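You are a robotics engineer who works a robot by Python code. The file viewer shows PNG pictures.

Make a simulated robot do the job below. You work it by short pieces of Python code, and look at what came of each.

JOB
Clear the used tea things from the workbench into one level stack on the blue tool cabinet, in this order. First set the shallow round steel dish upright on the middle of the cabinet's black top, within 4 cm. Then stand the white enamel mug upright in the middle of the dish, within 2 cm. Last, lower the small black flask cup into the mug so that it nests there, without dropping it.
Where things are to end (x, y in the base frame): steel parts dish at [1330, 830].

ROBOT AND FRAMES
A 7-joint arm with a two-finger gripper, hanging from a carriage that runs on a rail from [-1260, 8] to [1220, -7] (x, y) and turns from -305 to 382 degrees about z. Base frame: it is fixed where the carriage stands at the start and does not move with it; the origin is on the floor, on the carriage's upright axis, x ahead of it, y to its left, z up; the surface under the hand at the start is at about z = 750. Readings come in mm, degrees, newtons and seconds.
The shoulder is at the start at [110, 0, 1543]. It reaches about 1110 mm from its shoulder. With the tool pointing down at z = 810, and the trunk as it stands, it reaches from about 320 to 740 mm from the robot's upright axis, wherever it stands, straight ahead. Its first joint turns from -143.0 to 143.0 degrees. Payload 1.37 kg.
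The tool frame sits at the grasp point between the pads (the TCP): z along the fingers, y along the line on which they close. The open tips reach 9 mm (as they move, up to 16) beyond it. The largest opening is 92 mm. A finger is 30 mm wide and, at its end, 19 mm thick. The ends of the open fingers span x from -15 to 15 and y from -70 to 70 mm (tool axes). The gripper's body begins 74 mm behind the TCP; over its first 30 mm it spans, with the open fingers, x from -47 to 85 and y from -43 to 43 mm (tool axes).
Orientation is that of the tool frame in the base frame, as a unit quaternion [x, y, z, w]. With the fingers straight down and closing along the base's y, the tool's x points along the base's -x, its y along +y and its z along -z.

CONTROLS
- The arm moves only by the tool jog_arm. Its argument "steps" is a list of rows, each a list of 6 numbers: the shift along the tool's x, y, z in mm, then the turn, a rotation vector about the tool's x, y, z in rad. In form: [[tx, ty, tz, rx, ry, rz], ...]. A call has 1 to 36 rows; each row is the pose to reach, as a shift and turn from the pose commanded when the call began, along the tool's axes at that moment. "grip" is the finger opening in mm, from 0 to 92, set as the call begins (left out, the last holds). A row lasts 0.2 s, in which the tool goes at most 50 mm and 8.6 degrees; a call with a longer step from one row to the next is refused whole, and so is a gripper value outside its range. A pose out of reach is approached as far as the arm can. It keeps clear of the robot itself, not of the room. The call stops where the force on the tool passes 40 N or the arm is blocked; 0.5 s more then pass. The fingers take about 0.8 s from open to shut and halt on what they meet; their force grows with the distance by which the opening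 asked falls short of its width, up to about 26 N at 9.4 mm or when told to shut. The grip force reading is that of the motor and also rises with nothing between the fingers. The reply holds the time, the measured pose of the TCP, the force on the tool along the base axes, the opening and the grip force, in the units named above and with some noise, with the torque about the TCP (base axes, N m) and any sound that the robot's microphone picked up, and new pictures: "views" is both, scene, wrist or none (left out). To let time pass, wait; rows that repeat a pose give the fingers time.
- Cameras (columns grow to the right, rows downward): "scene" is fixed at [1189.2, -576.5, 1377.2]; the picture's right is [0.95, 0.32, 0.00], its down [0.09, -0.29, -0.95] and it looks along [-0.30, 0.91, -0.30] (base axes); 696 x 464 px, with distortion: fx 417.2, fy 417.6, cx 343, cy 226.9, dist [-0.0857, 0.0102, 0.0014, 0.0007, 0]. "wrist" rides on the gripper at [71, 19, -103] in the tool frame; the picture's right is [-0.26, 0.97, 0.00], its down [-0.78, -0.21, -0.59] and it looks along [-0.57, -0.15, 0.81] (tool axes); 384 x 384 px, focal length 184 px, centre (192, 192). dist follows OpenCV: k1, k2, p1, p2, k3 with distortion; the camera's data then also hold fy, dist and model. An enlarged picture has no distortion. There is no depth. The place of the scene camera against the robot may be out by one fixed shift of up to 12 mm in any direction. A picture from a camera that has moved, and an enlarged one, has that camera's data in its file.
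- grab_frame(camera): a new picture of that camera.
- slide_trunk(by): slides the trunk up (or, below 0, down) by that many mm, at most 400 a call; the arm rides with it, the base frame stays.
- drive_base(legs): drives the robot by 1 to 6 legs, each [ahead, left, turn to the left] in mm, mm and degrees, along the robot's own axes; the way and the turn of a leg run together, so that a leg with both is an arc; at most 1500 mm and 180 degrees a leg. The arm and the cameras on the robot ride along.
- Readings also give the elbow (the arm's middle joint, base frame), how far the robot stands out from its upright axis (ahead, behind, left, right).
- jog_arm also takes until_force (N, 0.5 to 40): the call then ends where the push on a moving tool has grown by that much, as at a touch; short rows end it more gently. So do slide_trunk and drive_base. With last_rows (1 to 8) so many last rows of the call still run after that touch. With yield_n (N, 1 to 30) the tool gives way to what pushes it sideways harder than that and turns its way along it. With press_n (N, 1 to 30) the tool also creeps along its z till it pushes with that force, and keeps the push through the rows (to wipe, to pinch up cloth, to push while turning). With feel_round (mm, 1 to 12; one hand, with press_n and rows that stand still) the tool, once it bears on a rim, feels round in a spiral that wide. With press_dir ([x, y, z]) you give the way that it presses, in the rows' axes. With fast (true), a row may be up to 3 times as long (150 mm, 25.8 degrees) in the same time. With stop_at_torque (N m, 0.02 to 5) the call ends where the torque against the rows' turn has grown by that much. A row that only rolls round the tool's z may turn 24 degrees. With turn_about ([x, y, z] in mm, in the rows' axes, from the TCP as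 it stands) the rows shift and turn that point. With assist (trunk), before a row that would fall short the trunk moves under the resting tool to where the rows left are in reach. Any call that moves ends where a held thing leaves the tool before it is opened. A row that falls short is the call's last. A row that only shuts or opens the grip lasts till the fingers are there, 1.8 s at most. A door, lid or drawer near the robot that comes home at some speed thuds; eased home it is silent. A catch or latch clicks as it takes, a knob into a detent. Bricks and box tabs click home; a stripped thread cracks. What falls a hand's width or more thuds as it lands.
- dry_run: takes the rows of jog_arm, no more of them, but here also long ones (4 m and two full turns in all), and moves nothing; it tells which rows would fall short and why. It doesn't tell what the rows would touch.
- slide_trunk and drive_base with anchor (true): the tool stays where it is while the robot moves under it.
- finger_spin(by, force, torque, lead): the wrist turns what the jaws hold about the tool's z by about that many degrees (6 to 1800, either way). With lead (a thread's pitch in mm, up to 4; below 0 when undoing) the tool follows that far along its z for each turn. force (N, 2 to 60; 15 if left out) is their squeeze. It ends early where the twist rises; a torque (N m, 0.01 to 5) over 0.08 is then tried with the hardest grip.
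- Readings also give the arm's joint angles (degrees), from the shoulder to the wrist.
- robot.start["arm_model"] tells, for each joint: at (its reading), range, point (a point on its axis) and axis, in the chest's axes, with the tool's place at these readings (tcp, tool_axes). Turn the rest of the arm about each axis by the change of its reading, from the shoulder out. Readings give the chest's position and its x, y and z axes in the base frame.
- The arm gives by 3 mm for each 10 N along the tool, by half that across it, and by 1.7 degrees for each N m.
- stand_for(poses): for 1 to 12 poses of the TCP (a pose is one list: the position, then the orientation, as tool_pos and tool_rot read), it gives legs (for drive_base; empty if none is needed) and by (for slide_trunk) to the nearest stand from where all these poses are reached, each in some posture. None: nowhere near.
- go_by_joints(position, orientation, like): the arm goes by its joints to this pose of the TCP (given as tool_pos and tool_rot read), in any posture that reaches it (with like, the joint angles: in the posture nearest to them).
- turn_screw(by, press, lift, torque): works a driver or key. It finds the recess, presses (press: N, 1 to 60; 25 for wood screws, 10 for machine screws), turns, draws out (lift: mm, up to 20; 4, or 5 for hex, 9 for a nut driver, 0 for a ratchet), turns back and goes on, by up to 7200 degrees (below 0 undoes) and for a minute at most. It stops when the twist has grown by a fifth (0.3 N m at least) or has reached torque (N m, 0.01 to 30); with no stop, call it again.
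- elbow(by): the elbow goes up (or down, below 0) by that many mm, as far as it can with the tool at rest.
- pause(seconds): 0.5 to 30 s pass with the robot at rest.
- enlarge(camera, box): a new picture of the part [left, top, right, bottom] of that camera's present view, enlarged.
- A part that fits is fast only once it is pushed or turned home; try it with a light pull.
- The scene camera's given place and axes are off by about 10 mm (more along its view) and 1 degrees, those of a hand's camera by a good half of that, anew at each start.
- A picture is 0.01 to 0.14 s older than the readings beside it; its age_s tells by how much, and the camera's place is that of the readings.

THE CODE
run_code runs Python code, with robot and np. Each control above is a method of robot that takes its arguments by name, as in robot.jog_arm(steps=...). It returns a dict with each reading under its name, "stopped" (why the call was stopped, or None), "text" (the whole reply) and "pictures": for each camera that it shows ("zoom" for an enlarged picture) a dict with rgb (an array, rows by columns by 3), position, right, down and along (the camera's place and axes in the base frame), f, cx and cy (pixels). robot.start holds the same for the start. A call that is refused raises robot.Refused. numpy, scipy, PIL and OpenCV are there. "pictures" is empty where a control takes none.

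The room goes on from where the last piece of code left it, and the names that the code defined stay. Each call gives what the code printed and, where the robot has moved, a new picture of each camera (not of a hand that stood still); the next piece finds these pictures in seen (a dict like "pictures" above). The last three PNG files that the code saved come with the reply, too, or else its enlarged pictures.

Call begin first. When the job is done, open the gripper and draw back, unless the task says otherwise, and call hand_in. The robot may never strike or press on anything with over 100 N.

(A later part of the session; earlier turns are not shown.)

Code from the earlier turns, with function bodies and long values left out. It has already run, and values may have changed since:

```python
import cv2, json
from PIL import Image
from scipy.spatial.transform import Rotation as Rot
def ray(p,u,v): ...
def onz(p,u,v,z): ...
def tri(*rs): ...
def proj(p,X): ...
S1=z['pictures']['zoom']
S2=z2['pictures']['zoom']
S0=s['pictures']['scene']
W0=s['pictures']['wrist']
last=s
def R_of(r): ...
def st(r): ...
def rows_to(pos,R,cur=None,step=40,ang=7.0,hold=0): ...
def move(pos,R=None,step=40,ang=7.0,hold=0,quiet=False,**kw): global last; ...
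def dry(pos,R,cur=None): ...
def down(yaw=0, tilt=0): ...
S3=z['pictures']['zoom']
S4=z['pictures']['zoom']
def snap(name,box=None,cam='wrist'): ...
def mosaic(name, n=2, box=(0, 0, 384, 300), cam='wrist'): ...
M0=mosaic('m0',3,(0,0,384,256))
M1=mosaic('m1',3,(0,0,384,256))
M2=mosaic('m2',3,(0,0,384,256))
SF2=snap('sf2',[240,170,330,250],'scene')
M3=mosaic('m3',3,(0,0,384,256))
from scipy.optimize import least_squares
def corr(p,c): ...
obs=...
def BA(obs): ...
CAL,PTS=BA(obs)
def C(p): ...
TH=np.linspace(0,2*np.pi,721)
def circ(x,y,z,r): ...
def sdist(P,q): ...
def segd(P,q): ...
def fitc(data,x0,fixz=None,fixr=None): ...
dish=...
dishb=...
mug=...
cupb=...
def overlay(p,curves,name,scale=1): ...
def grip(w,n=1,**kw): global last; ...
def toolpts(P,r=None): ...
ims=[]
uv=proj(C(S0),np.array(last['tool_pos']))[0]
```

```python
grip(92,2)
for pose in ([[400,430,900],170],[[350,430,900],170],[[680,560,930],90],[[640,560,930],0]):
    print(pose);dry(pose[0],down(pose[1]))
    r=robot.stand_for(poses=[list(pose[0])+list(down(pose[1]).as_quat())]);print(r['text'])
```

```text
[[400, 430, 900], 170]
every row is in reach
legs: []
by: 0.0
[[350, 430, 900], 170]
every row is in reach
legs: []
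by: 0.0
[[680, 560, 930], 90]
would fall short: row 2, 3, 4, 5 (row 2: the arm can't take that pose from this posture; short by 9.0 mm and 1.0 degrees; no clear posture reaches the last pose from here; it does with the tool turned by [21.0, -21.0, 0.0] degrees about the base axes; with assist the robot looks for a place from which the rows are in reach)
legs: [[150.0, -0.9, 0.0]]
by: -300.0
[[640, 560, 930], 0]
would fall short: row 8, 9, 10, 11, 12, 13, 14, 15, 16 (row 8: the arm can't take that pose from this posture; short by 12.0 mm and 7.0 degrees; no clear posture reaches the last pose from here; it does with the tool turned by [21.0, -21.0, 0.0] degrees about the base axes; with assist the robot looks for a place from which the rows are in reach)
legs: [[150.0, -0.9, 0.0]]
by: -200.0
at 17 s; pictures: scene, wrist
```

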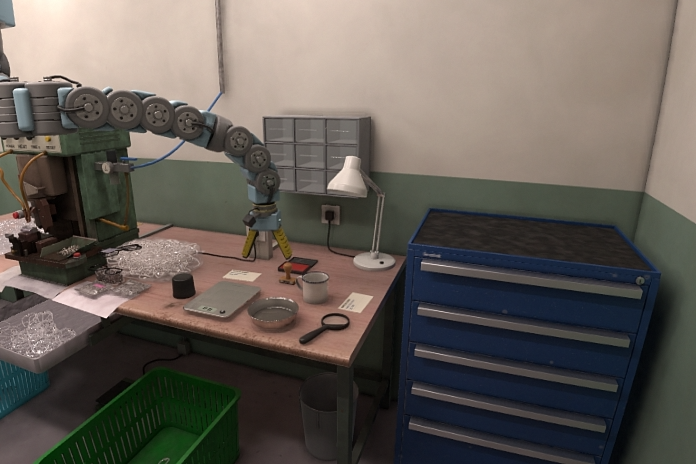

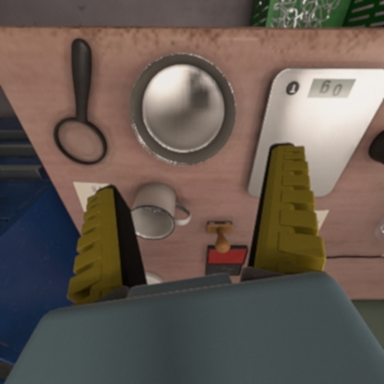

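```python
def look(name,X,half=40,cam='wrist',scale=2,aspect=1.0):
    p0=robot.grab_frame(camera=cam)['pictures'][cam];p0=dict(p0);p0['cam']=cam
    u,v=proj(C(p0),np.array(X,float))[0]
    H,W=p0['rgb'].shape[:2]
    hv=half*(H/W)
    u=np.clip(u,half,W-half);v=np.clip(v,hv,H-hv)
    p=snap(name,[float(u-half),float(v-hv),float(u+half),float(v+hv)],cam);p['cam']=cam
    p['rgb']=cv2.resize(p['rgb'],None,fx=scale,fy=scale,interpolation=cv2.INTER_CUBIC)
    p['f']=p['f']*scale;p['cx']=(p['cx']+.5)*scale-.5;p['cy']=(p['cy']+.5)*scale-.5
    Image.fromarray(p['rgb']).save(name+'.png');return p
move([400,430,900],down(170),hold=2)
K1=look('k1',[265,446,785],40)
move([280,440,900],down(170),hold=2)
K2=look('k2',[265,446,785],50)
```

```text
{'clock': 22.2, 'tool_pos': [400.3, 434.7, 899.7], 'tool_rot': [0.996, -0.089, -0.002, 0.0], 'contact_force': [-0.4, -1.1, -0.2], 'moment': [0.03, 0.01, -0.03], 'opening': 91.8, 'grasp_force': 0.1, 'joint angles': [-18.9, 6.3, -36.7, 18.6, -68.9, -34.7, -135.6], 'elbow': [211.7, 308.7, 1163.2], 'robot x, y, heading': [0.4, 2.4, 0.1], 'trunk travel left (down, up)': [-353.0, 228.0], 'stopped': None}
{'clock': 23.6, 'tool_pos': [277.8, 437.9, 900.6], 'tool_rot': [0.996, -0.087, 0.003, -0.001], 'contact_force': [-0.5, 0.1, 0.1], 'moment': [-0.01, -0.01, -0.02], 'opening': 91.8, 'grasp_force': 0.0, 'joint angles': [-50.2, 5.4, -31.4, 25.8, -67.1, -37.2, -132.6], 'elbow': [96.5, 300.5, 1138.7], 'robot x, y, heading': [0.4, 2.4, 0.1], 'trunk travel left (down, up)': [-353.0, 228.0], 'stopped': None}
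at 24 s; pictures: scene, wrist, k1.png, k2.png
```

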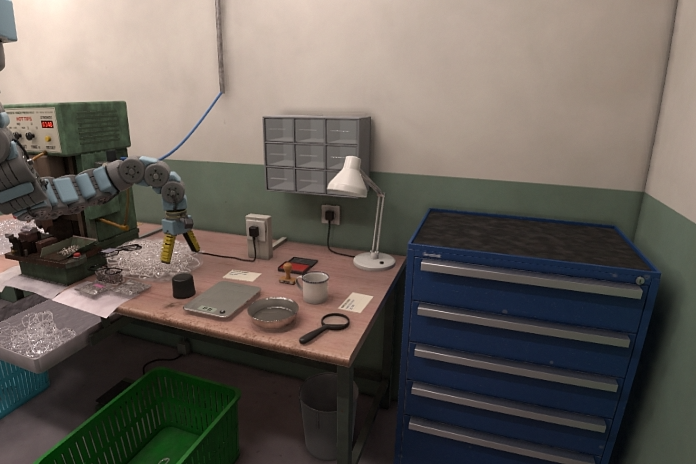

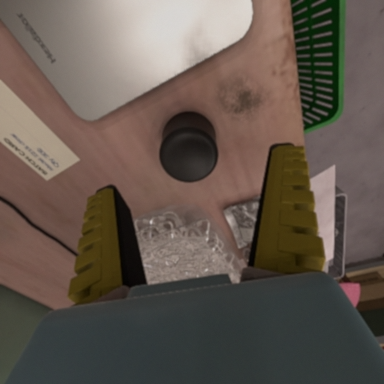

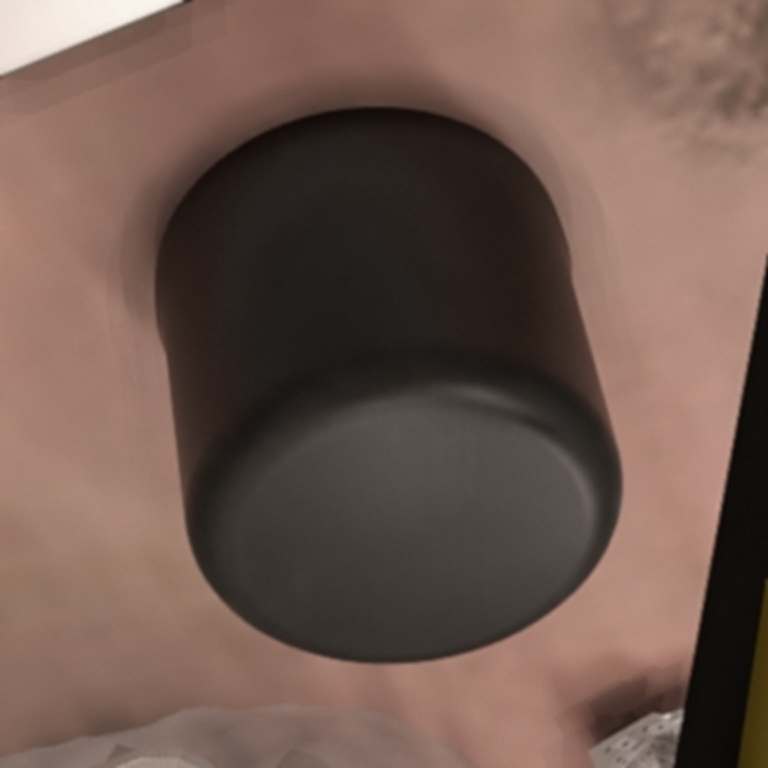

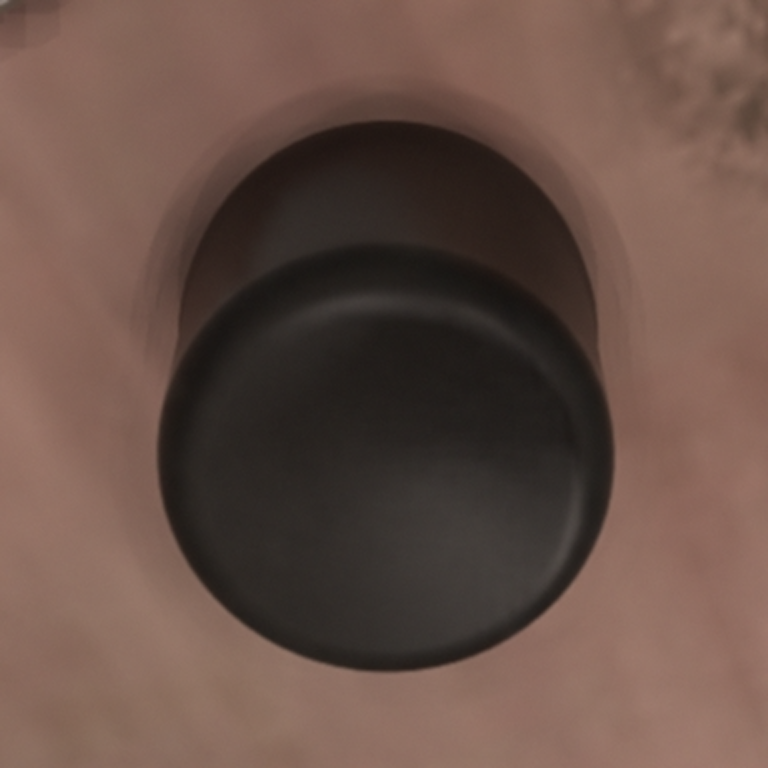

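```python
cupb=fitc([(S3,[(226,338),(240,354),(300,365),(370,355),(410,334),(420,312)]),(K1,[(155,280),(190,188),(380,106),(520,160),(569,255)]),(K2,[(179,325),(240,180),(385,120),(540,183),(597,322)])],[265,446,752,37])
cupt=fitc([(S3,[(219,200),(240,174),(330,151),(385,161),(399,180)]),(K1,[(186,520),(240,615),(390,663),(540,615),(622,490)]),(K2,[(157,450),(225,612),(385,672),(550,606),(614,450)])],[265,446,812,33])
def rings(c,prof): return [circ(c[0],c[1],z_,r_) for z_,r_ in prof]
cc=(cupb[:2]+cupt[:2])/2
prof=[(753,36.8),(760,36.3),(808,33.5),(813,32),(816,28)]
overlay(S3,rings(cc,prof),'o2',2);overlay(K1,rings(cc,prof),'o1',1)
```

```text
[260.1 448.  750.7  37.9] res [-7.8 -5.7 -0.6  4.7  6.8  4.9 -1.9  0.4  1.1 -3.7  1.8  1.1 -1.1 -1.3
  0.8  0.3]
[261.4 447.7 811.5  33.7] res [-4.9  0.2  3.5  3.9  7.4  2.  -2.7  3.2 -1.7 -1.7 -5.4 -0.7  0.7  0.5
  2.4]
at 24 s; pictures: o2.png, o1.png
```

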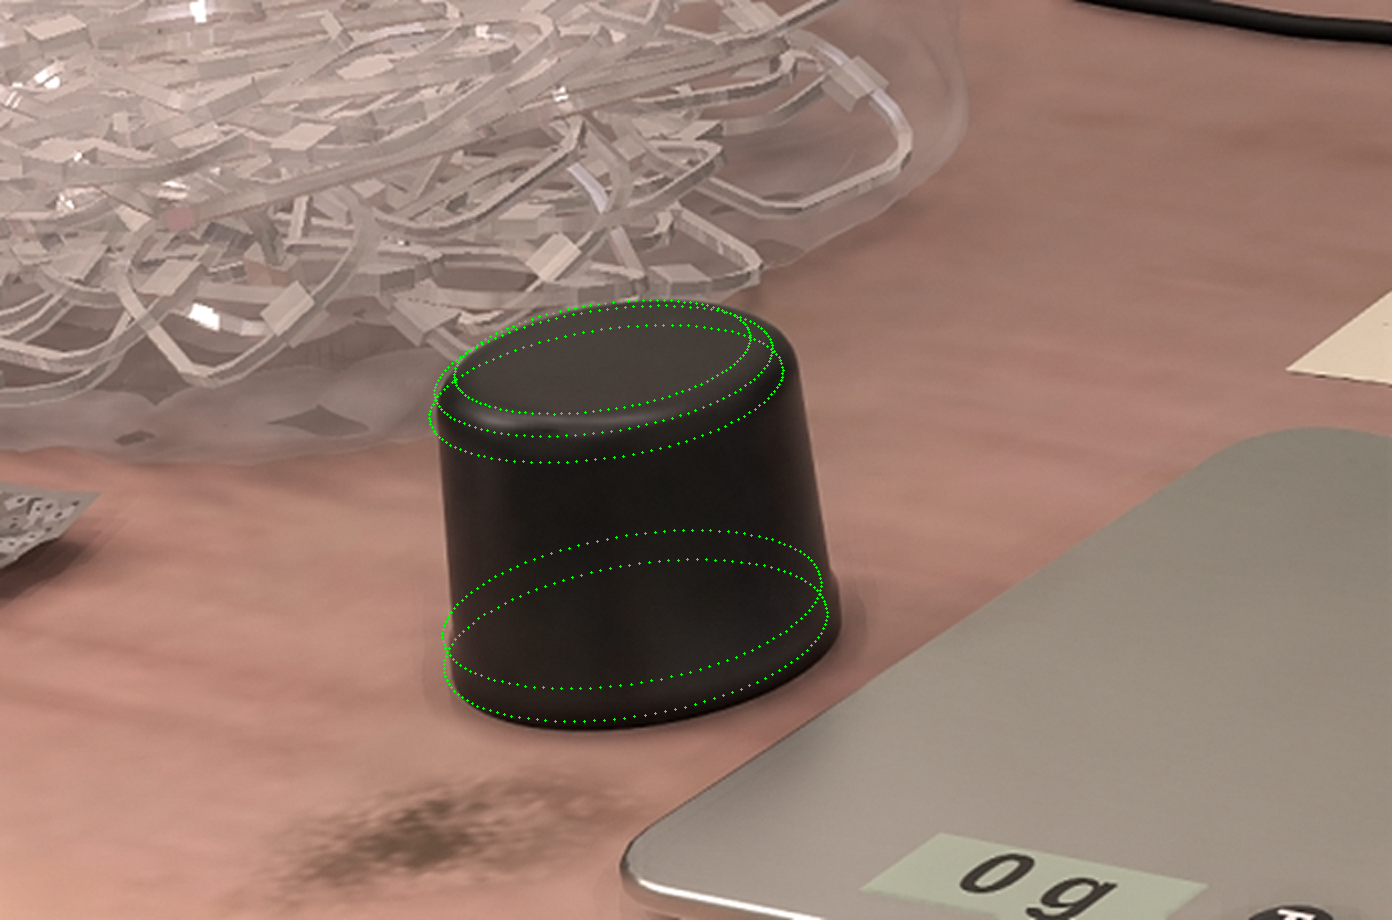

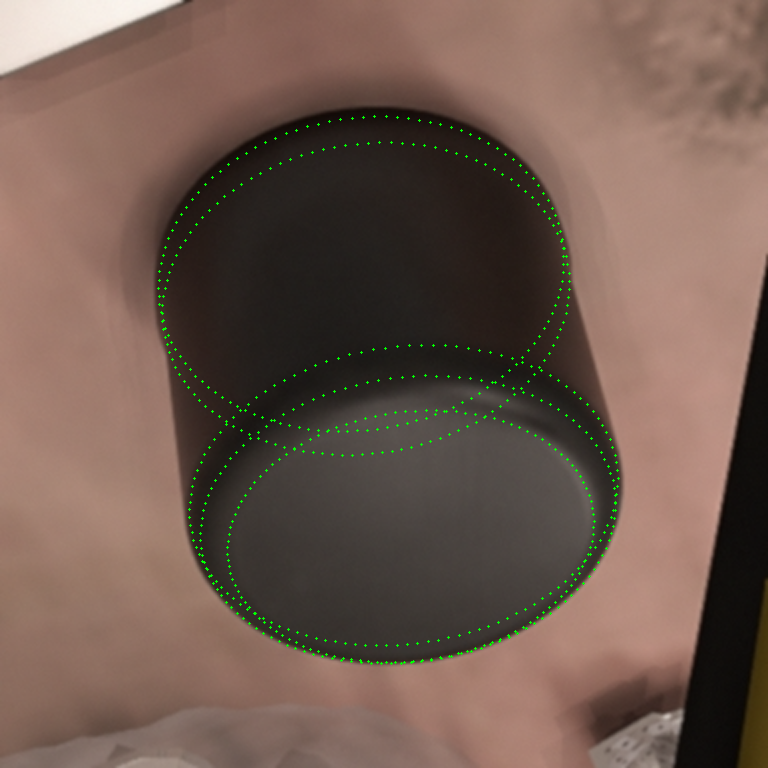

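```python
dry([450,430,1020],down(130))
move([450,430,1020],down(130),hold=1)
def drive(a,l=0,t=0,**kw):
    global last
    last=robot.drive_base(legs=[[a,l,t]],**kw);st(last);return last
dry([560,480,1020],down(100))
move([560,480,1020],down(100),hold=1)
drive(150)
dry([694,560,920],down(100))
```

```text
would fall short: row 5, 6 (row 5: joint 3, 6 at its end (1 is at the shoulder); short by 13.0 mm and 2.0 degrees; the last pose is in reach with the trunk moved by 50.0 mm; with assist the robot looks for a place from which the rows are in reach)
{'clock': 25.1, 'tool_pos': [406.3, 431.7, 986.4], 'tool_rot': [0.941, -0.338, 0.003, 0.0], 'contact_force': [-1.0, -0.3, -0.3], 'moment': [-0.01, 0.0, 0.0], 'opening': 91.8, 'grasp_force': 0.0, 'joint angles': [-29.7, 9.7, -35.3, 22.6, -71.2, -39.7, -111.6], 'elbow': [211.6, 325.6, 1203.2], 'robot x, y, heading': [0.4, 2.4, 0.1], 'trunk travel left (down, up)': [-353.0, 228.0], 'stopped': None}
every row is in reach
{'clock': 26.8, 'tool_pos': [558.3, 482.2, 1019.6], 'tool_rot': [0.768, -0.641, -0.001, 0.0], 'contact_force': [0.1, -0.7, -0.8], 'moment': [0.0, 0.0, 0.0], 'opening': 91.8, 'grasp_force': 0.1, 'joint angles': [-13.4, 21.5, -24.7, 10.1, -20.5, -37.3, -48.4], 'elbow': [418.7, 303.7, 1256.7], 'robot x, y, heading': [0.4, 2.4, 0.1], 'trunk travel left (down, up)': [-353.0, 228.0], 'stopped': None}
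{'clock': 28.4, 'tool_pos': [709.1, 481.9, 1018.0], 'tool_rot': [0.768, -0.64, -0.001, -0.001], 'contact_force': [0.3, -0.6, 0.1], 'moment': [-0.01, -0.01, 0.01], 'opening': 91.8, 'grasp_force': 0.1, 'joint angles': [-13.4, 21.5, -24.6, 10.1, -20.4, -37.2, -48.4], 'elbow': [568.0, 304.5, 1256.1], 'robot x, y, heading': [149.5, -0.5, 0.2], 'trunk travel left (down, up)': [-351.0, 230.0], 'stopped': None}
would fall short: row 4 (row 4: the arm can't take that pose from this posture; short by 16.0 mm and 0.0 degrees; the last pose is in reach with the trunk moved by -50.0 mm; with assist the robot looks for a place from which the rows are in reach)
at 28 s; pictures: scene, wrist
```

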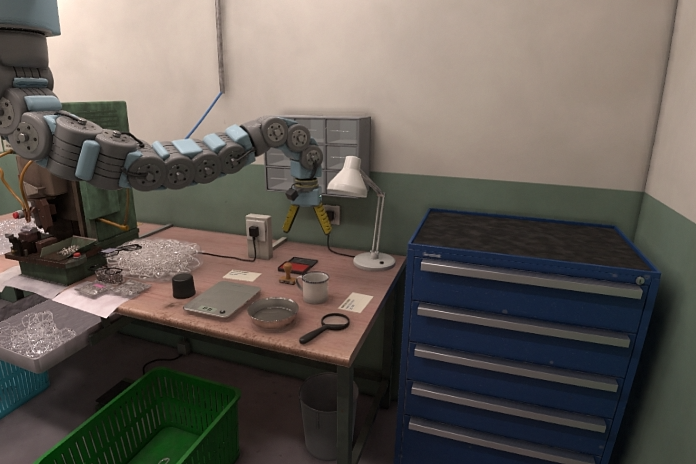

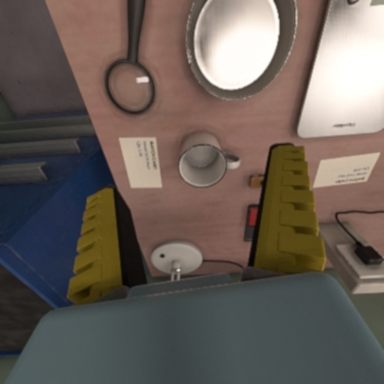

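```python
L1=snap('lamp',[305,145,425,225],'scene');L1['cam']='scene'
Image.fromarray(L1['rgb']).save('o1.png')
Image.fromarray(cv2.resize(W0['rgb'][170:330,290:384],None,fx=5,fy=5,interpolation=cv2.INTER_CUBIC)).save('o2.png')
G1=look('g1',[694,572,800],40)
```

```text
at 28 s; pictures: o1.png, o2.png, g1.png
```

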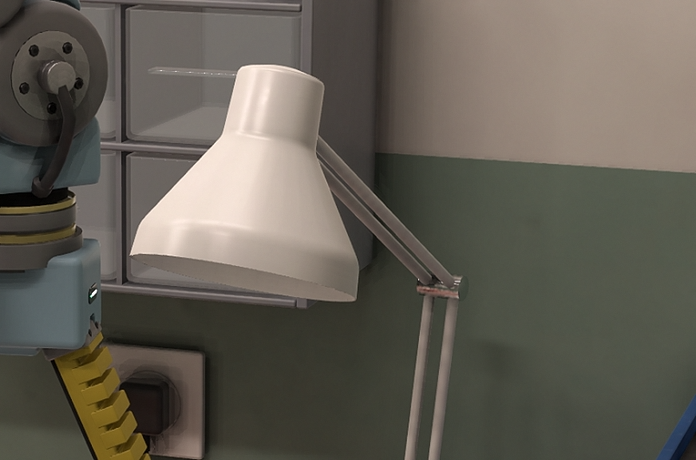

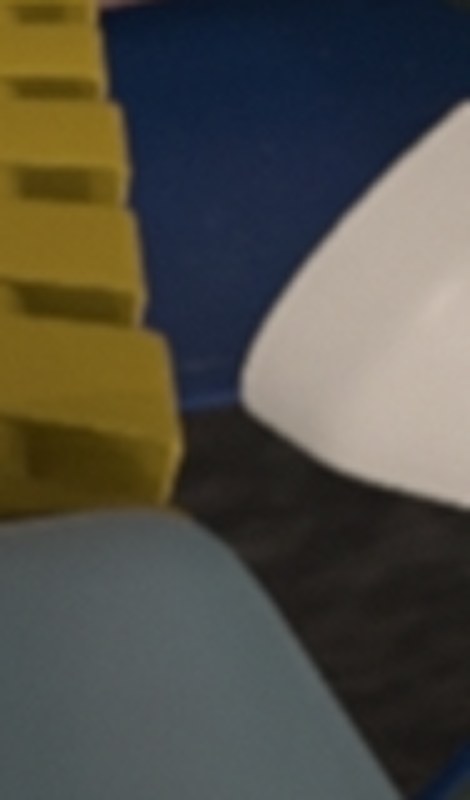

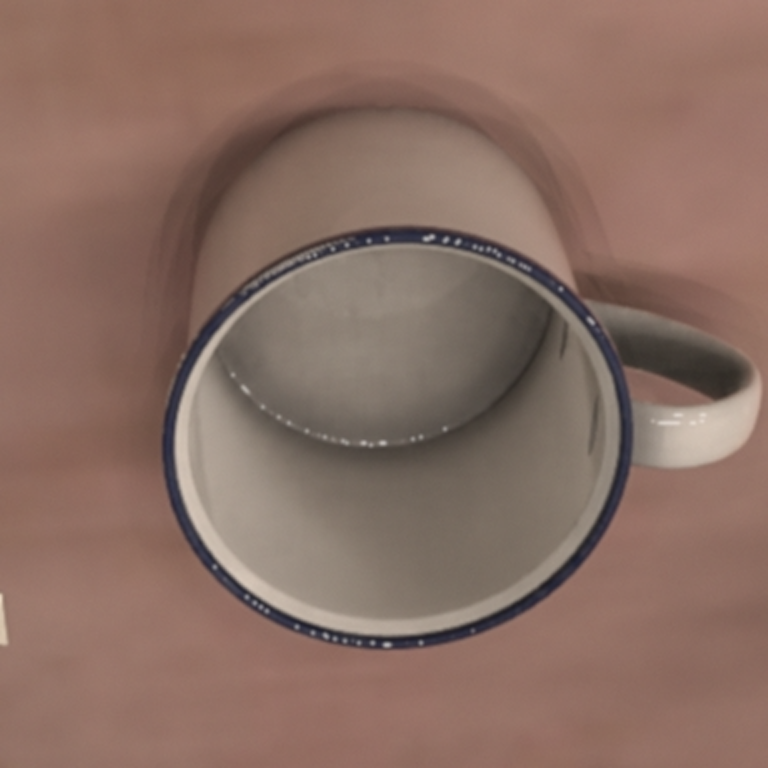

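```python
def circ3(x):
    n=Rot.from_rotvec([x[4],x[5],0]);return n.apply(circ(0,0,0,x[3]))+x[:3]
data=[(L1,[(130,255),(356,298),(240,264),(240,291),(300,277),(310,300)]),(W0,[(290+240/5,170+395/5),(290+290/5,170+290/5),(290+370/5,170+195/5),(290+465/5,170+103/5)])]
def res(x): return np.array([segd(proj(C(p),circ3(x)),np.array(q,float))*(1 if p is L1 else 4) for p,pts in data for q in pts])
for a in (-.4,.1):
    r=least_squares(res,[776,714,1080,62,a,.2]);print(r.x,r.fun,circ3(r.x).min(0),circ3(r.x).max(0))
move([694,545,950],down(100),hold=2)
G2=look('g2',[694,572,800],50)
```

```text
[ 746.7  726.  1078.5   67.4   -0.4    0.1] [ 0.1  0.  -0.4  0.9 -0.1 -1.   0.2 -0.1 -0.5  0.3] [ 679.5  663.3 1053.6] [ 814.   788.8 1103.5]
[ 754.4  842.2 1045.2  164.3   -0.2    0.2] [-0.1 -3.6  1.   4.8  2.7 -4.3  0.2 -0.5  0.4 -0.2] [592.5 682.6 997.1] [ 916.4 1001.7 1093.2]
{'clock': 29.7, 'tool_pos': [693.9, 547.4, 949.4], 'tool_rot': [0.765, -0.644, 0.001, 0.002], 'contact_force': [0.0, -0.7, 0.4], 'moment': [0.01, -0.01, -0.05], 'opening': 91.8, 'grasp_force': 0.0, 'joint angles': [-35.2, 26.6, -11.0, 1.1, -3.8, -28.4, -42.6], 'elbow': [578.7, 366.0, 1271.5], 'robot x, y, heading': [154.5, 0.3, 0.2], 'trunk travel left (down, up)': [-351.0, 230.0], 'stopped': None}
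at 30 s; pictures: scene, wrist, g2.png
```

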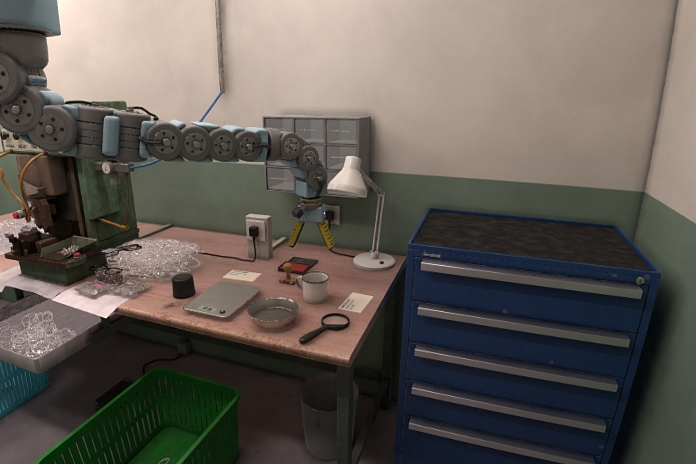

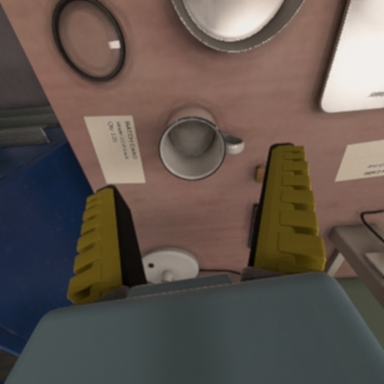

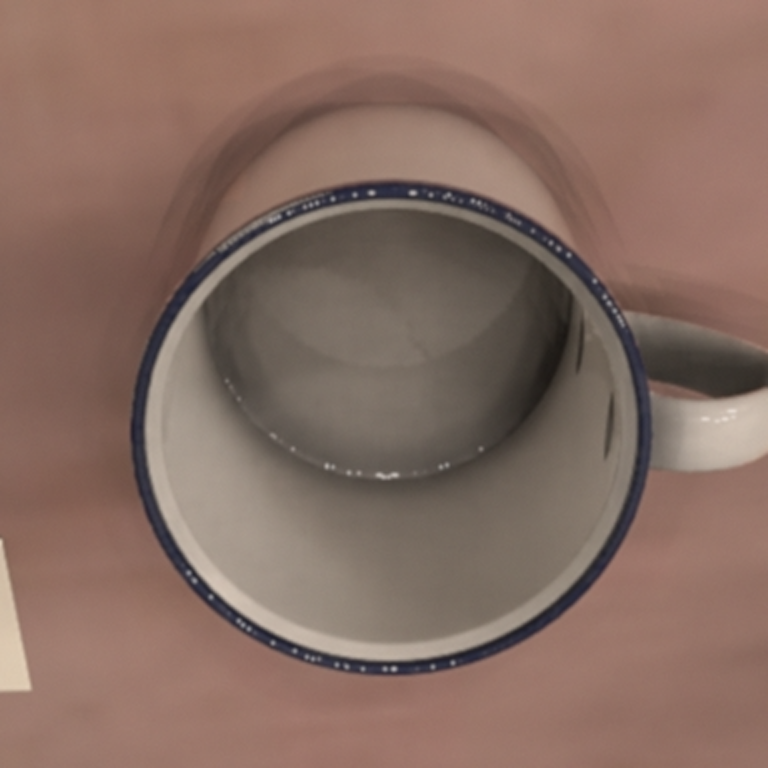

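```python
o2=fitc([(G2,[(132,435),(390,181),(652,425),(390,675),(210,607),(580,597)])],mug,fixz=829.5)
o1=fitc([(G1,[(163,450),(405,227),(633,425),(395,649)])],mug,fixz=829.5)
i2=fitc([(G2,[(163,430),(390,210),(622,425),(390,643)])],[694,572,828,39],fixz=828)
fl=fitc([(G2,[(228,383),(275,436),(385,476),(481,449)]),(G1,[(232,373),(280,421),(370,443),(446,429)]),(M3,[(192,70),(205,128),(200,28)])],[694,572,756,36])
fl=fitc([(G2,[(228,383),(275,436),(385,476),(481,449)])],[694,572,756,36],fixz=756)
overlay(G2,[circ(o2[0],o2[1],829.5,44),circ(o2[0],o2[1],828,39),circ(o2[0],o2[1],757,39),circ(o2[0],o2[1],755,35)],'o1')
```

```text
[693.  573.  829.5  44. ] res [-2.3  0.7 -0.4  0.8  0.6 -0.4 -0. ]
[692.9 571.6 829.5  43.8] res [-1.   1.2 -1.1  1.9 -0. ]
[692.7 572.3 828.   38.8] res [ 0.1 -0.1  0.1 -0.1  0. ]
[693.3 572.  753.6  39.1] res [ 0.1  0.1  2.2  0.8 -3.1 -0.2 -3.3 -2.3  0.7  1.7  1.3]
[693.3 572.  756.   38.4] res [ 0.3 -0.8  0.6 -0.2  0. ]
at 30 s; pictures: o1.png
```

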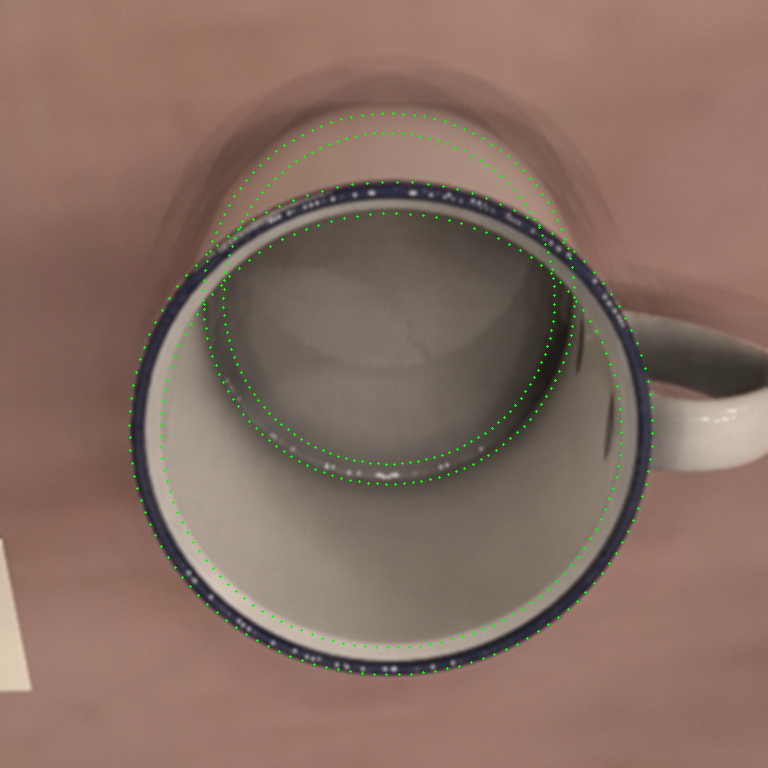

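```python
move([690,470,1060],down(100),hold=1)
def P7(pos,R): return [float(x) for x in list(pos)+list(R.as_quat())]
def sf(*ps):
    r=robot.stand_for(poses=[P7(*p) for p in ps]);print(r['text'].replace('\n',' '));return r
for y in (830,815,800):
    sf(([1330,y,1020],down(90)),([1330,y,1140],down(90)))
def lean(az,a,flip=False):
    # tool points down and toward azimuth az by a degrees; closing axis in that vertical plane
    u=np.array([np.cos(np.radians(az)),np.sin(np.radians(az)),0]);k=np.array([0,0,1.])
    zt=u*np.sin(np.radians(a))-k*np.cos(np.radians(a)); yt=u*np.cos(np.radians(a))+k*np.sin(np.radians(a))
    if flip: yt=-yt
    return Rot.from_matrix(np.stack([np.cross(yt,zt),yt,zt],1))
sf(([1330,762,990],lean(90,42)),([1330,762,1080],lean(90,42)))
sf(([633,330,780],lean(90,42)),([633,330,1080],lean(90,42)))
sf(([599,339,780],lean(60,42)),([599,339,1080],lean(60,42)))
```

```text
{'clock': 31.2, 'tool_pos': [688.9, 468.4, 1059.6], 'tool_rot': [0.767, -0.641, 0.0, -0.003], 'contact_force': [0.2, -0.4, -0.6], 'moment': [-0.01, -0.04, -0.01], 'opening': 91.8, 'grasp_force': 0.1, 'joint angles': [5.6, 26.4, -35.7, 4.4, -10.6, -34.5, -37.3], 'elbow': [585.5, 266.4, 1324.4], 'robot x, y, heading': [154.5, 0.2, 0.2], 'trunk travel left (down, up)': [-351.0, 230.0], 'stopped': None}
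legs: None by: None
legs: [[1067.0, -8.1, 0.0], [0.0, 0.0, 90.0]] by: -100.0
legs: [[1049.9, -8.0, 0.0], [0.0, 0.0, 60.0]] by: -100.0
legs: [[757.2, -5.8, 0.0]] by: -200.0
legs: [] by: 0.0
legs: [[-67.7, 0.4, 0.0]] by: 0.0
at 31 s; pictures: scene, wrist
```

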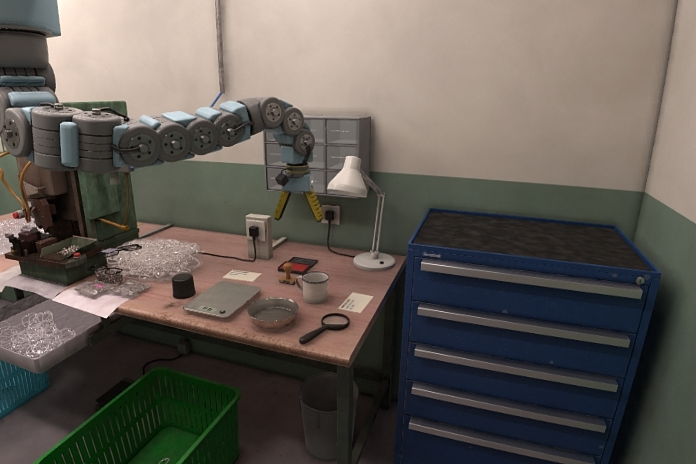

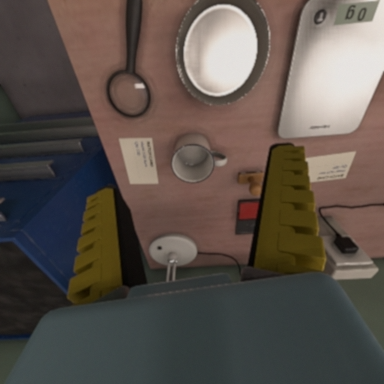

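```python
def trunk(by,**kw):
    global last
    last=robot.slide_trunk(by=by,**kw);st(last);return last
def rail_y(x): return 8+(x+1260)*(-15/2480)
def drive_x(x,**kw):
    X,Y,H=last['robot x, y, heading'];h=np.radians(H)
    dx,dy=x-X,rail_y(x)-Y
    return drive(float(dx*np.cos(h)+dy*np.sin(h)),float(-dx*np.sin(h)+dy*np.cos(h)),0,**kw)
def turn_to(H,**kw): return drive(0,0,float(H-last['robot x, y, heading'][2]),**kw)
trunk(60)
drive_x(980)
```

```text
{'clock': 32.6, 'tool_pos': [689.1, 468.7, 1120.0], 'tool_rot': [0.767, -0.641, -0.001, -0.002], 'contact_force': [-1.0, -0.4, 0.6], 'moment': [-0.04, 0.0, 0.0], 'opening': 91.8, 'grasp_force': 0.2, 'joint angles': [5.4, 26.5, -35.5, 4.4, -10.4, -34.6, -37.4], 'elbow': [586.6, 264.9, 1380.7], 'robot x, y, heading': [154.5, 0.2, 0.2], 'trunk travel left (down, up)': [-411.0, 170.0], 'stopped': None}
{'clock': 37.0, 'tool_pos': [1503.9, 467.8, 1119.8], 'tool_rot': [0.771, -0.637, 0.0, -0.002], 'contact_force': [-0.5, 0.6, -0.2], 'moment': [-0.03, 0.04, 0.0], 'opening': 91.8, 'grasp_force': 0.1, 'joint angles': [5.4, 26.5, -35.5, 4.4, -10.4, -34.6, -37.4], 'elbow': [1401.6, 263.3, 1379.7], 'robot x, y, heading': [969.4, -5.5, 0.5], 'trunk travel left (down, up)': [-409.0, 172.0], 'stopped': None}
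at 37 s; pictures: scene, wrist
```

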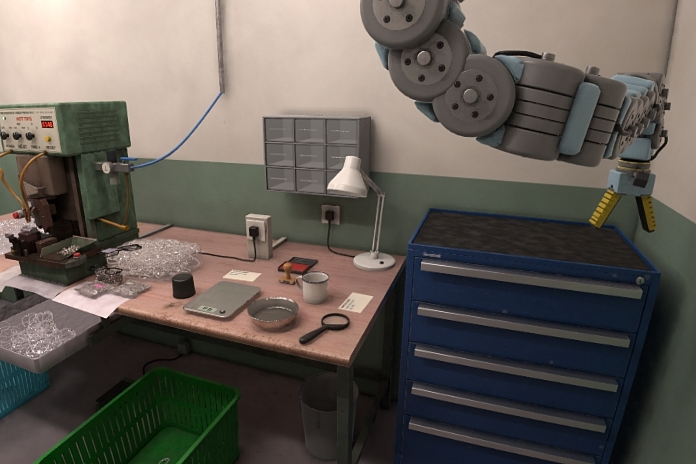

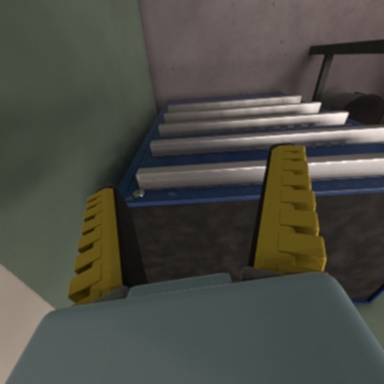

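```python
N0=mosaic('n0',3,(0,128,384,384))
turn_to(25)
drive_x(1215)
turn_to(45)
N1=mosaic('n1',3,(0,0,384,384))
```

```text
{'clock': 38.8, 'tool_pos': [1260.9, 646.0, 1120.7], 'tool_rot': [0.887, -0.462, 0.0, -0.003], 'contact_force': [-0.5, 0.7, -0.1], 'moment': [0.02, 0.0, -0.01], 'opening': 91.8, 'grasp_force': 0.1, 'joint angles': [5.4, 26.5, -35.5, 4.4, -10.4, -34.6, -37.4], 'elbow': [1253.5, 416.3, 1380.0], 'robot x, y, heading': [969.3, -7.7, 24.9], 'trunk travel left (down, up)': [-409.0, 172.0], 'stopped': None}
{'clock': 40.8, 'tool_pos': [1504.9, 646.0, 1120.3], 'tool_rot': [0.888, -0.46, 0.0, -0.003], 'contact_force': [0.5, -0.2, 0.2], 'moment': [0.02, -0.02, 0.01], 'opening': 91.8, 'grasp_force': 0.0, 'joint angles': [5.4, 26.5, -35.5, 4.4, -10.4, -34.6, -37.4], 'elbow': [1495.4, 417.6, 1379.8], 'robot x, y, heading': [1214.3, -9.1, 24.9], 'trunk travel left (down, up)': [-409.0, 172.0], 'stopped': None}
{'clock': 42.4, 'tool_pos': [1259.3, 707.4, 1120.0], 'tool_rot': [0.955, -0.297, 0.0, -0.002], 'contact_force': [0.6, -0.6, -0.1], 'moment': [-0.02, -0.02, -0.04], 'opening': 91.8, 'grasp_force': 0.0, 'joint angles': [5.4, 26.5, -35.5, 4.4, -10.4, -34.6, -37.4], 'elbow': [1333.6, 488.8, 1381.6], 'robot x, y, heading': [1209.9, -4.6, 45.5], 'trunk travel left (down, up)': [-409.0, 172.0], 'stopped': None}
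at 42 s; pictures: scene, wrist, n0.png, n1.png
```

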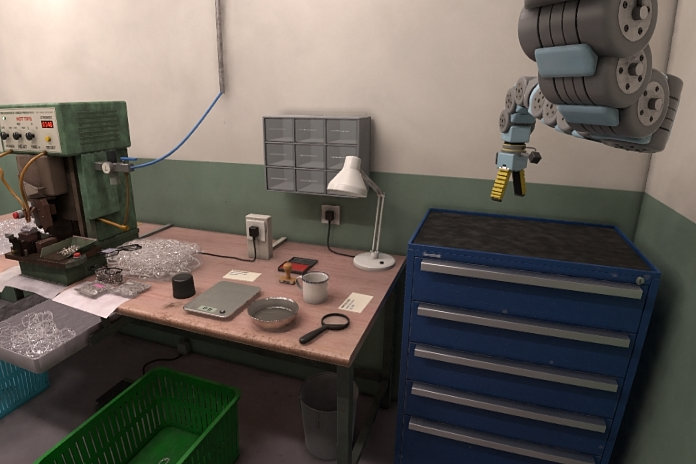

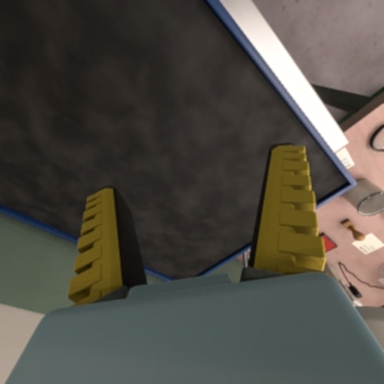

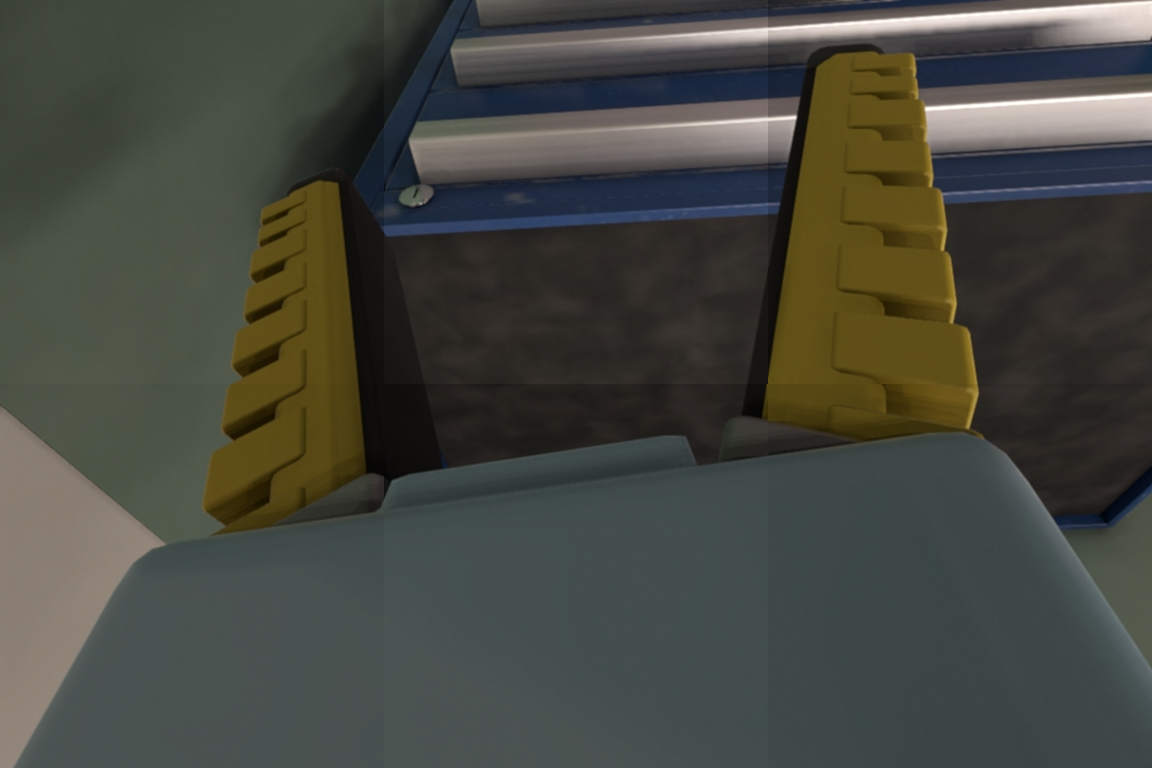

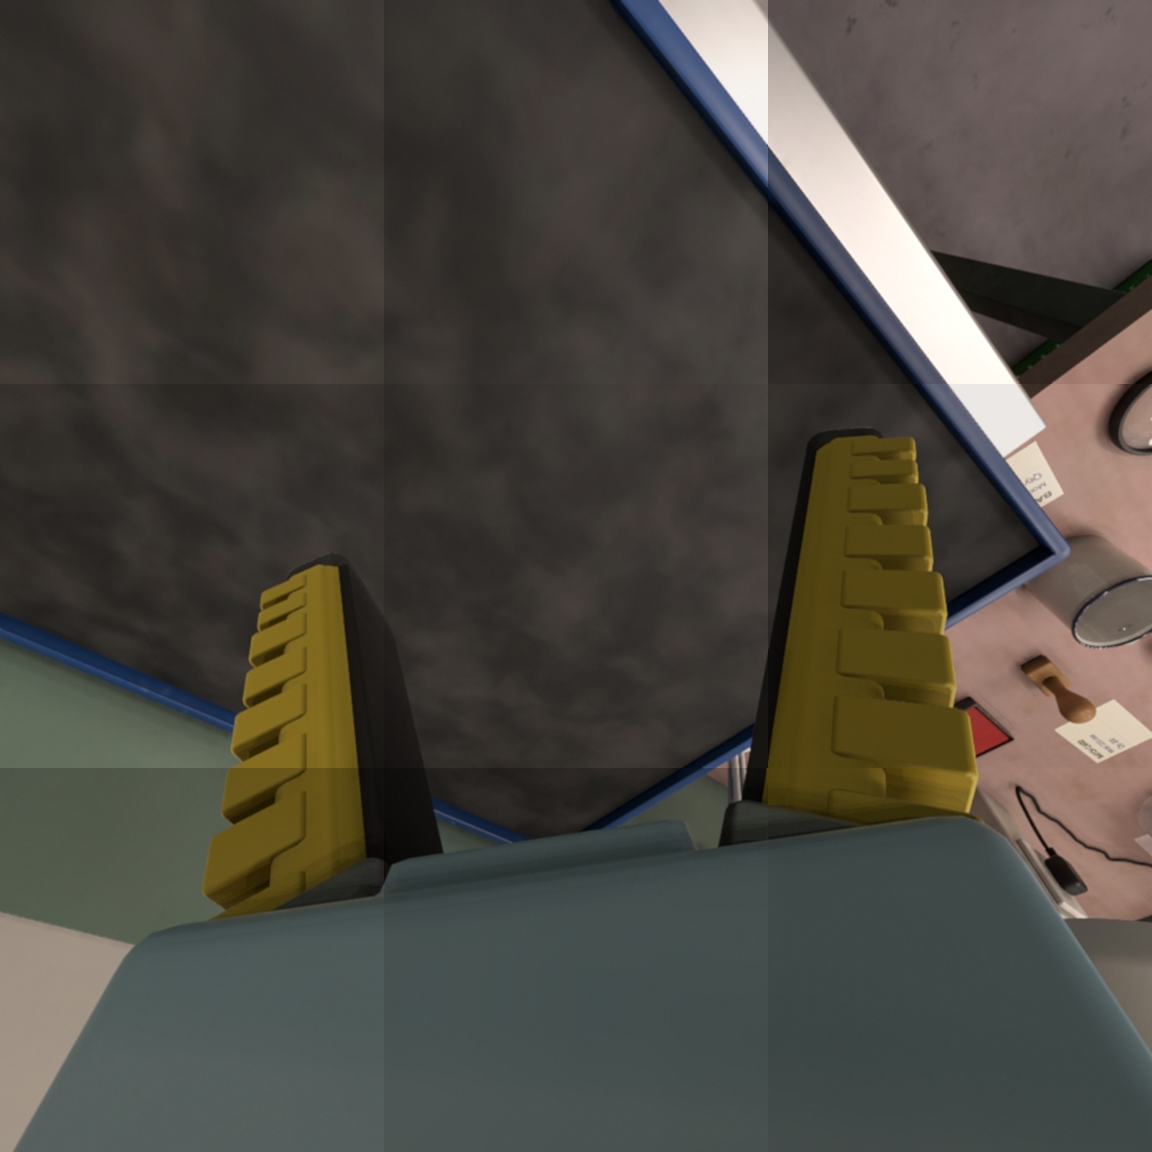

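```python
obs2=dict(obs)
obs2['cFL']=[(N1,1066,550),(S2,39,145)]
obs2['cBL']=[(N0,1111,525),(S2,85,69)]
obs2['lock']=[(N0,416,196),(S2,563,228)]
obs2['c2TL']=obs['c2TL']+[(N1,1102,763)]
obs2['knob']=obs['knob']+[(N1,1078,708)]
CAL2,PTS2=BA(obs2)
zz=(PTS2['cFL'][2]+PTS2['cBL'][2])/2
cs=np.array([onz(corr(S2,CAL2),u,v,zz) for u,v in [(39,145),(85,69),(505,106),(614,211)]]);print(cs,cs.mean(0))
print([onz(corr(N1,CAL2),u,v,zz) for u,v in [(0,636),(230,728),(500,838),(655,0),(900,340),(700,775),(960,617)]])
for y in (800,815,830):
    for z_ in (1150,1040):
        print(y,z_);dry([1325,y,z_],R_of(last))
```

```text
cal [0.09, 0.12, 0.12, -0.24, 0.34, 0.19, -9.44, -2.02, 1.13, 0.6, -0.34, -0.46]
T [478.  362.7 770.6] [[0.3, 0.5], [0.5, -0.0], [-0.0, -2.5], [-1.7, 0.9], [0.4, -0.3]]
lens [815.2 445.6 750.1] [[1.2, 1.6], [-2.4, 0.0], [0.8, 0.3]]
c1TL [786.4 537.3 750.7] [[0.5, 0.2], [0.2, -0.9], [0.0, -0.2], [0.2, -0.2]]
c1TR [795.7 660.7 751.5] [[0.8, -0.4], [-0.2, -1.9], [0.4, 0.9], [0.5, 0.3], [-0.6, -0.1]]
c1BR [869.9 654.9 751.9] [[-0.3, 0.3], [0.4, -0.1], [-0.1, 0.3]]
c1BL [861.2 531.5 751.5] [[1.2, -0.1], [-0.2, -1.0], [-0.0, -0.5]]
c2TL [302.6 683.2 755.2] [[0.9, 0.5], [-0.2, -0.2], [0.2, -0.7], [-0.6, -0.6]]
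c2BL [306.1 611.2 753. ] [[-0.2, 0.5], [0.5, -0.6], [-0.4, 0.3], [0.9, 0.1]]
c2TR [425.9 691.4 755.3] [[-0.3, -0.2], [-0.6, 0.0], [0.4, -0.1]]
c2BR [430.7 618.1 753.8] [[-0.7, -0.5], [-0.7, -0.2], [-0.1, 0.1]]
red1 [575.6 739.1 765.4] [[0.2, 0.3], [0.3, 0.1]]
red2 [575.3 803.7 760.5] [[-0.9, -1.6], [-1.4, -0.6]]
knob [553.8 657.4 812.5] [[-0.2, 2.3], [-0.1, 2.3], [-0.6, 1.2], [-0.4, 1.5]]
cFL [986.  603.5 967.4] [[0.1, 0.1], [0.2, 0.3]]
cBL [ 988.7 1058.9  969.5] [[-0.1, -0.2], [-0.1, -0.6]]
lock [1615.1  599.5  939.3] [[0.3, 0.0], [0.4, -0.0]]
[[ 986.   601.6  968.5]
 [ 988.9 1058.9  968.5]
 [1663.8 1049.9  968.5]
 [1658.9  597.2  968.5]] [1324.4  826.9  968.5]
[array([1427.5, 1059.8,  968.5]), array([1286.2, 1057.4,  968.5]), array([1049.2, 1056.1,  968.5]), array([1315. ,  600. ,  968.5]), array([1159.1,  604.4,  968.5]), array([984.5, 878.5, 968.5]), array([985.4, 666.1, 968.5])]
800 1150
every row is in reach
800 1040
would fall short: row 4 (row 4: the arm can't take that pose from this posture; short by 14.0 mm and 0.0 degrees; the last pose is in reach with the trunk moved by -100.0 mm; with assist the robot looks for a place from which the rows are in reach)
815 1150
would fall short: row 4 (row 4: the arm can't take that pose from this posture; short by 15.0 mm and 0.0 degrees; no clear posture reaches the last pose from here; it does with the tool turned by [12.0, -9.0, 0.0] degrees about the base axes; with assist the robot looks for a place from which the rows are in reach)
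815 1040
would fall short: row 4 (row 4: the arm can't take that pose from this posture; short by 31.0 mm and 0.0 degrees; no clear posture reaches the last pose from here; it does with the tool turned by [12.0, -9.0, 0.0] degrees about the base axes; with assist the robot looks for a place from which the rows are in reach)
830 1150
would fall short: row 4 (row 4: the arm can't take that pose from this posture; short by 32.0 mm and 0.0 degrees; no clear posture reaches the last pose from here; it does with the tool turned by [12.0, -9.0, 0.0] degrees about the base axes; with assist the robot looks for a place from which the rows are in reach)
830 1040
would fall short: row 4, 5 (row 4: the arm can't take that pose from this posture; short by 15.0 mm and 0.0 degrees; no clear posture reaches the last pose from here; it does with the tool turned by [12.0, -9.0, 0.0] degrees about the base axes; with assist the robot looks for a place from which the rows are in reach)
at 42 s; pictures: scene, wrist
```

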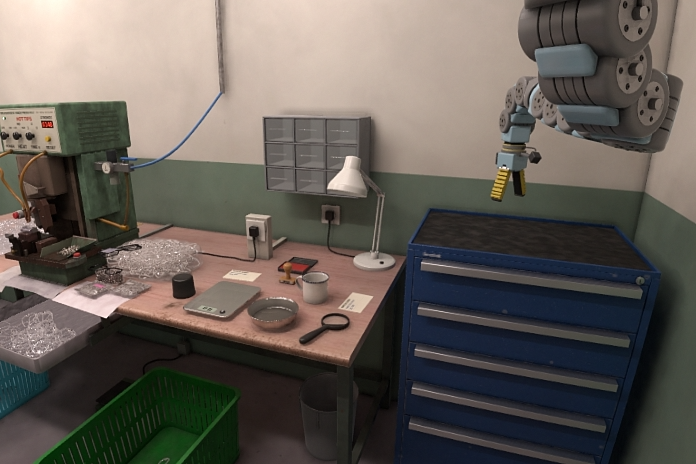

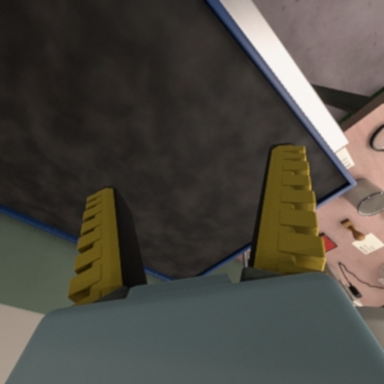

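```python
move([1310,760,1120],down(170),hold=1)
turn_to(82,anchor=True)
for y in (815,825,835):
    for z_ in (1150,1040):
        print(y,z_);dry([1325,y,z_],R_of(last))
```

```text
{'clock': 43.7, 'tool_pos': [1308.9, 759.2, 1119.6], 'tool_rot': [0.996, -0.085, -0.002, -0.002], 'contact_force': [-0.5, 0.0, -0.4], 'moment': [0.01, -0.02, 0.0], 'opening': 91.8, 'grasp_force': 0.2, 'joint angles': [-9.1, 29.6, -22.9, 1.8, -0.6, -32.1, -70.0], 'elbow': [1351.9, 533.5, 1405.5], 'robot x, y, heading': [1209.8, -4.6, 45.5], 'trunk travel left (down, up)': [-409.0, 172.0], 'stopped': None}
{'clock': 49.4, 'tool_pos': [1305.9, 759.8, 1119.7], 'tool_rot': [0.997, -0.083, 0.001, 0.002], 'contact_force': [0.4, 0.6, 0.4], 'moment': [-0.01, 0.0, 0.02], 'opening': 91.8, 'grasp_force': 0.0, 'joint angles': [41.7, 27.1, -28.9, 4.2, -7.4, -34.1, -74.1], 'elbow': [1333.6, 534.5, 1386.2], 'robot x, y, heading': [1211.1, -5.5, 82.1], 'trunk travel left (down, up)': [-417.0, 164.0], 'stopped': None}
815 1150
every row is in reach
815 1040
would fall short: row 3 (row 3: the arm can't take that pose from this posture; short by 10.0 mm and 0.0 degrees; the last pose is in reach with the trunk moved by -50.0 mm; with assist the robot looks for a place from which the rows are in reach)
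825 1150
every row is in reach
825 1040
would fall short: row 3 (row 3: the arm can't take that pose from this posture; short by 21.0 mm and 0.0 degrees; the last pose is in reach with the trunk moved by -100.0 mm; with assist the robot looks for a place from which the rows are in reach)
835 1150
would fall short: row 3 (row 3: the arm can't take that pose from this posture; short by 12.0 mm and 0.0 degrees; no clear posture reaches the last pose from here; it does with the tool turned by [15.0, -2.0, 0.0] degrees about the base axes; with assist the robot looks for a place from which the rows are in reach)
835 1040
would fall short: row 3 (row 3: the arm can't take that pose from this posture; short by 32.0 mm and 0.0 degrees; no clear posture reaches the last pose from here; it does with the tool turned by [15.0, -2.0, 0.0] degrees about the base axes; with assist the robot looks for a place from which the rows are in reach)
at 49 s; pictures: scene, wrist
```

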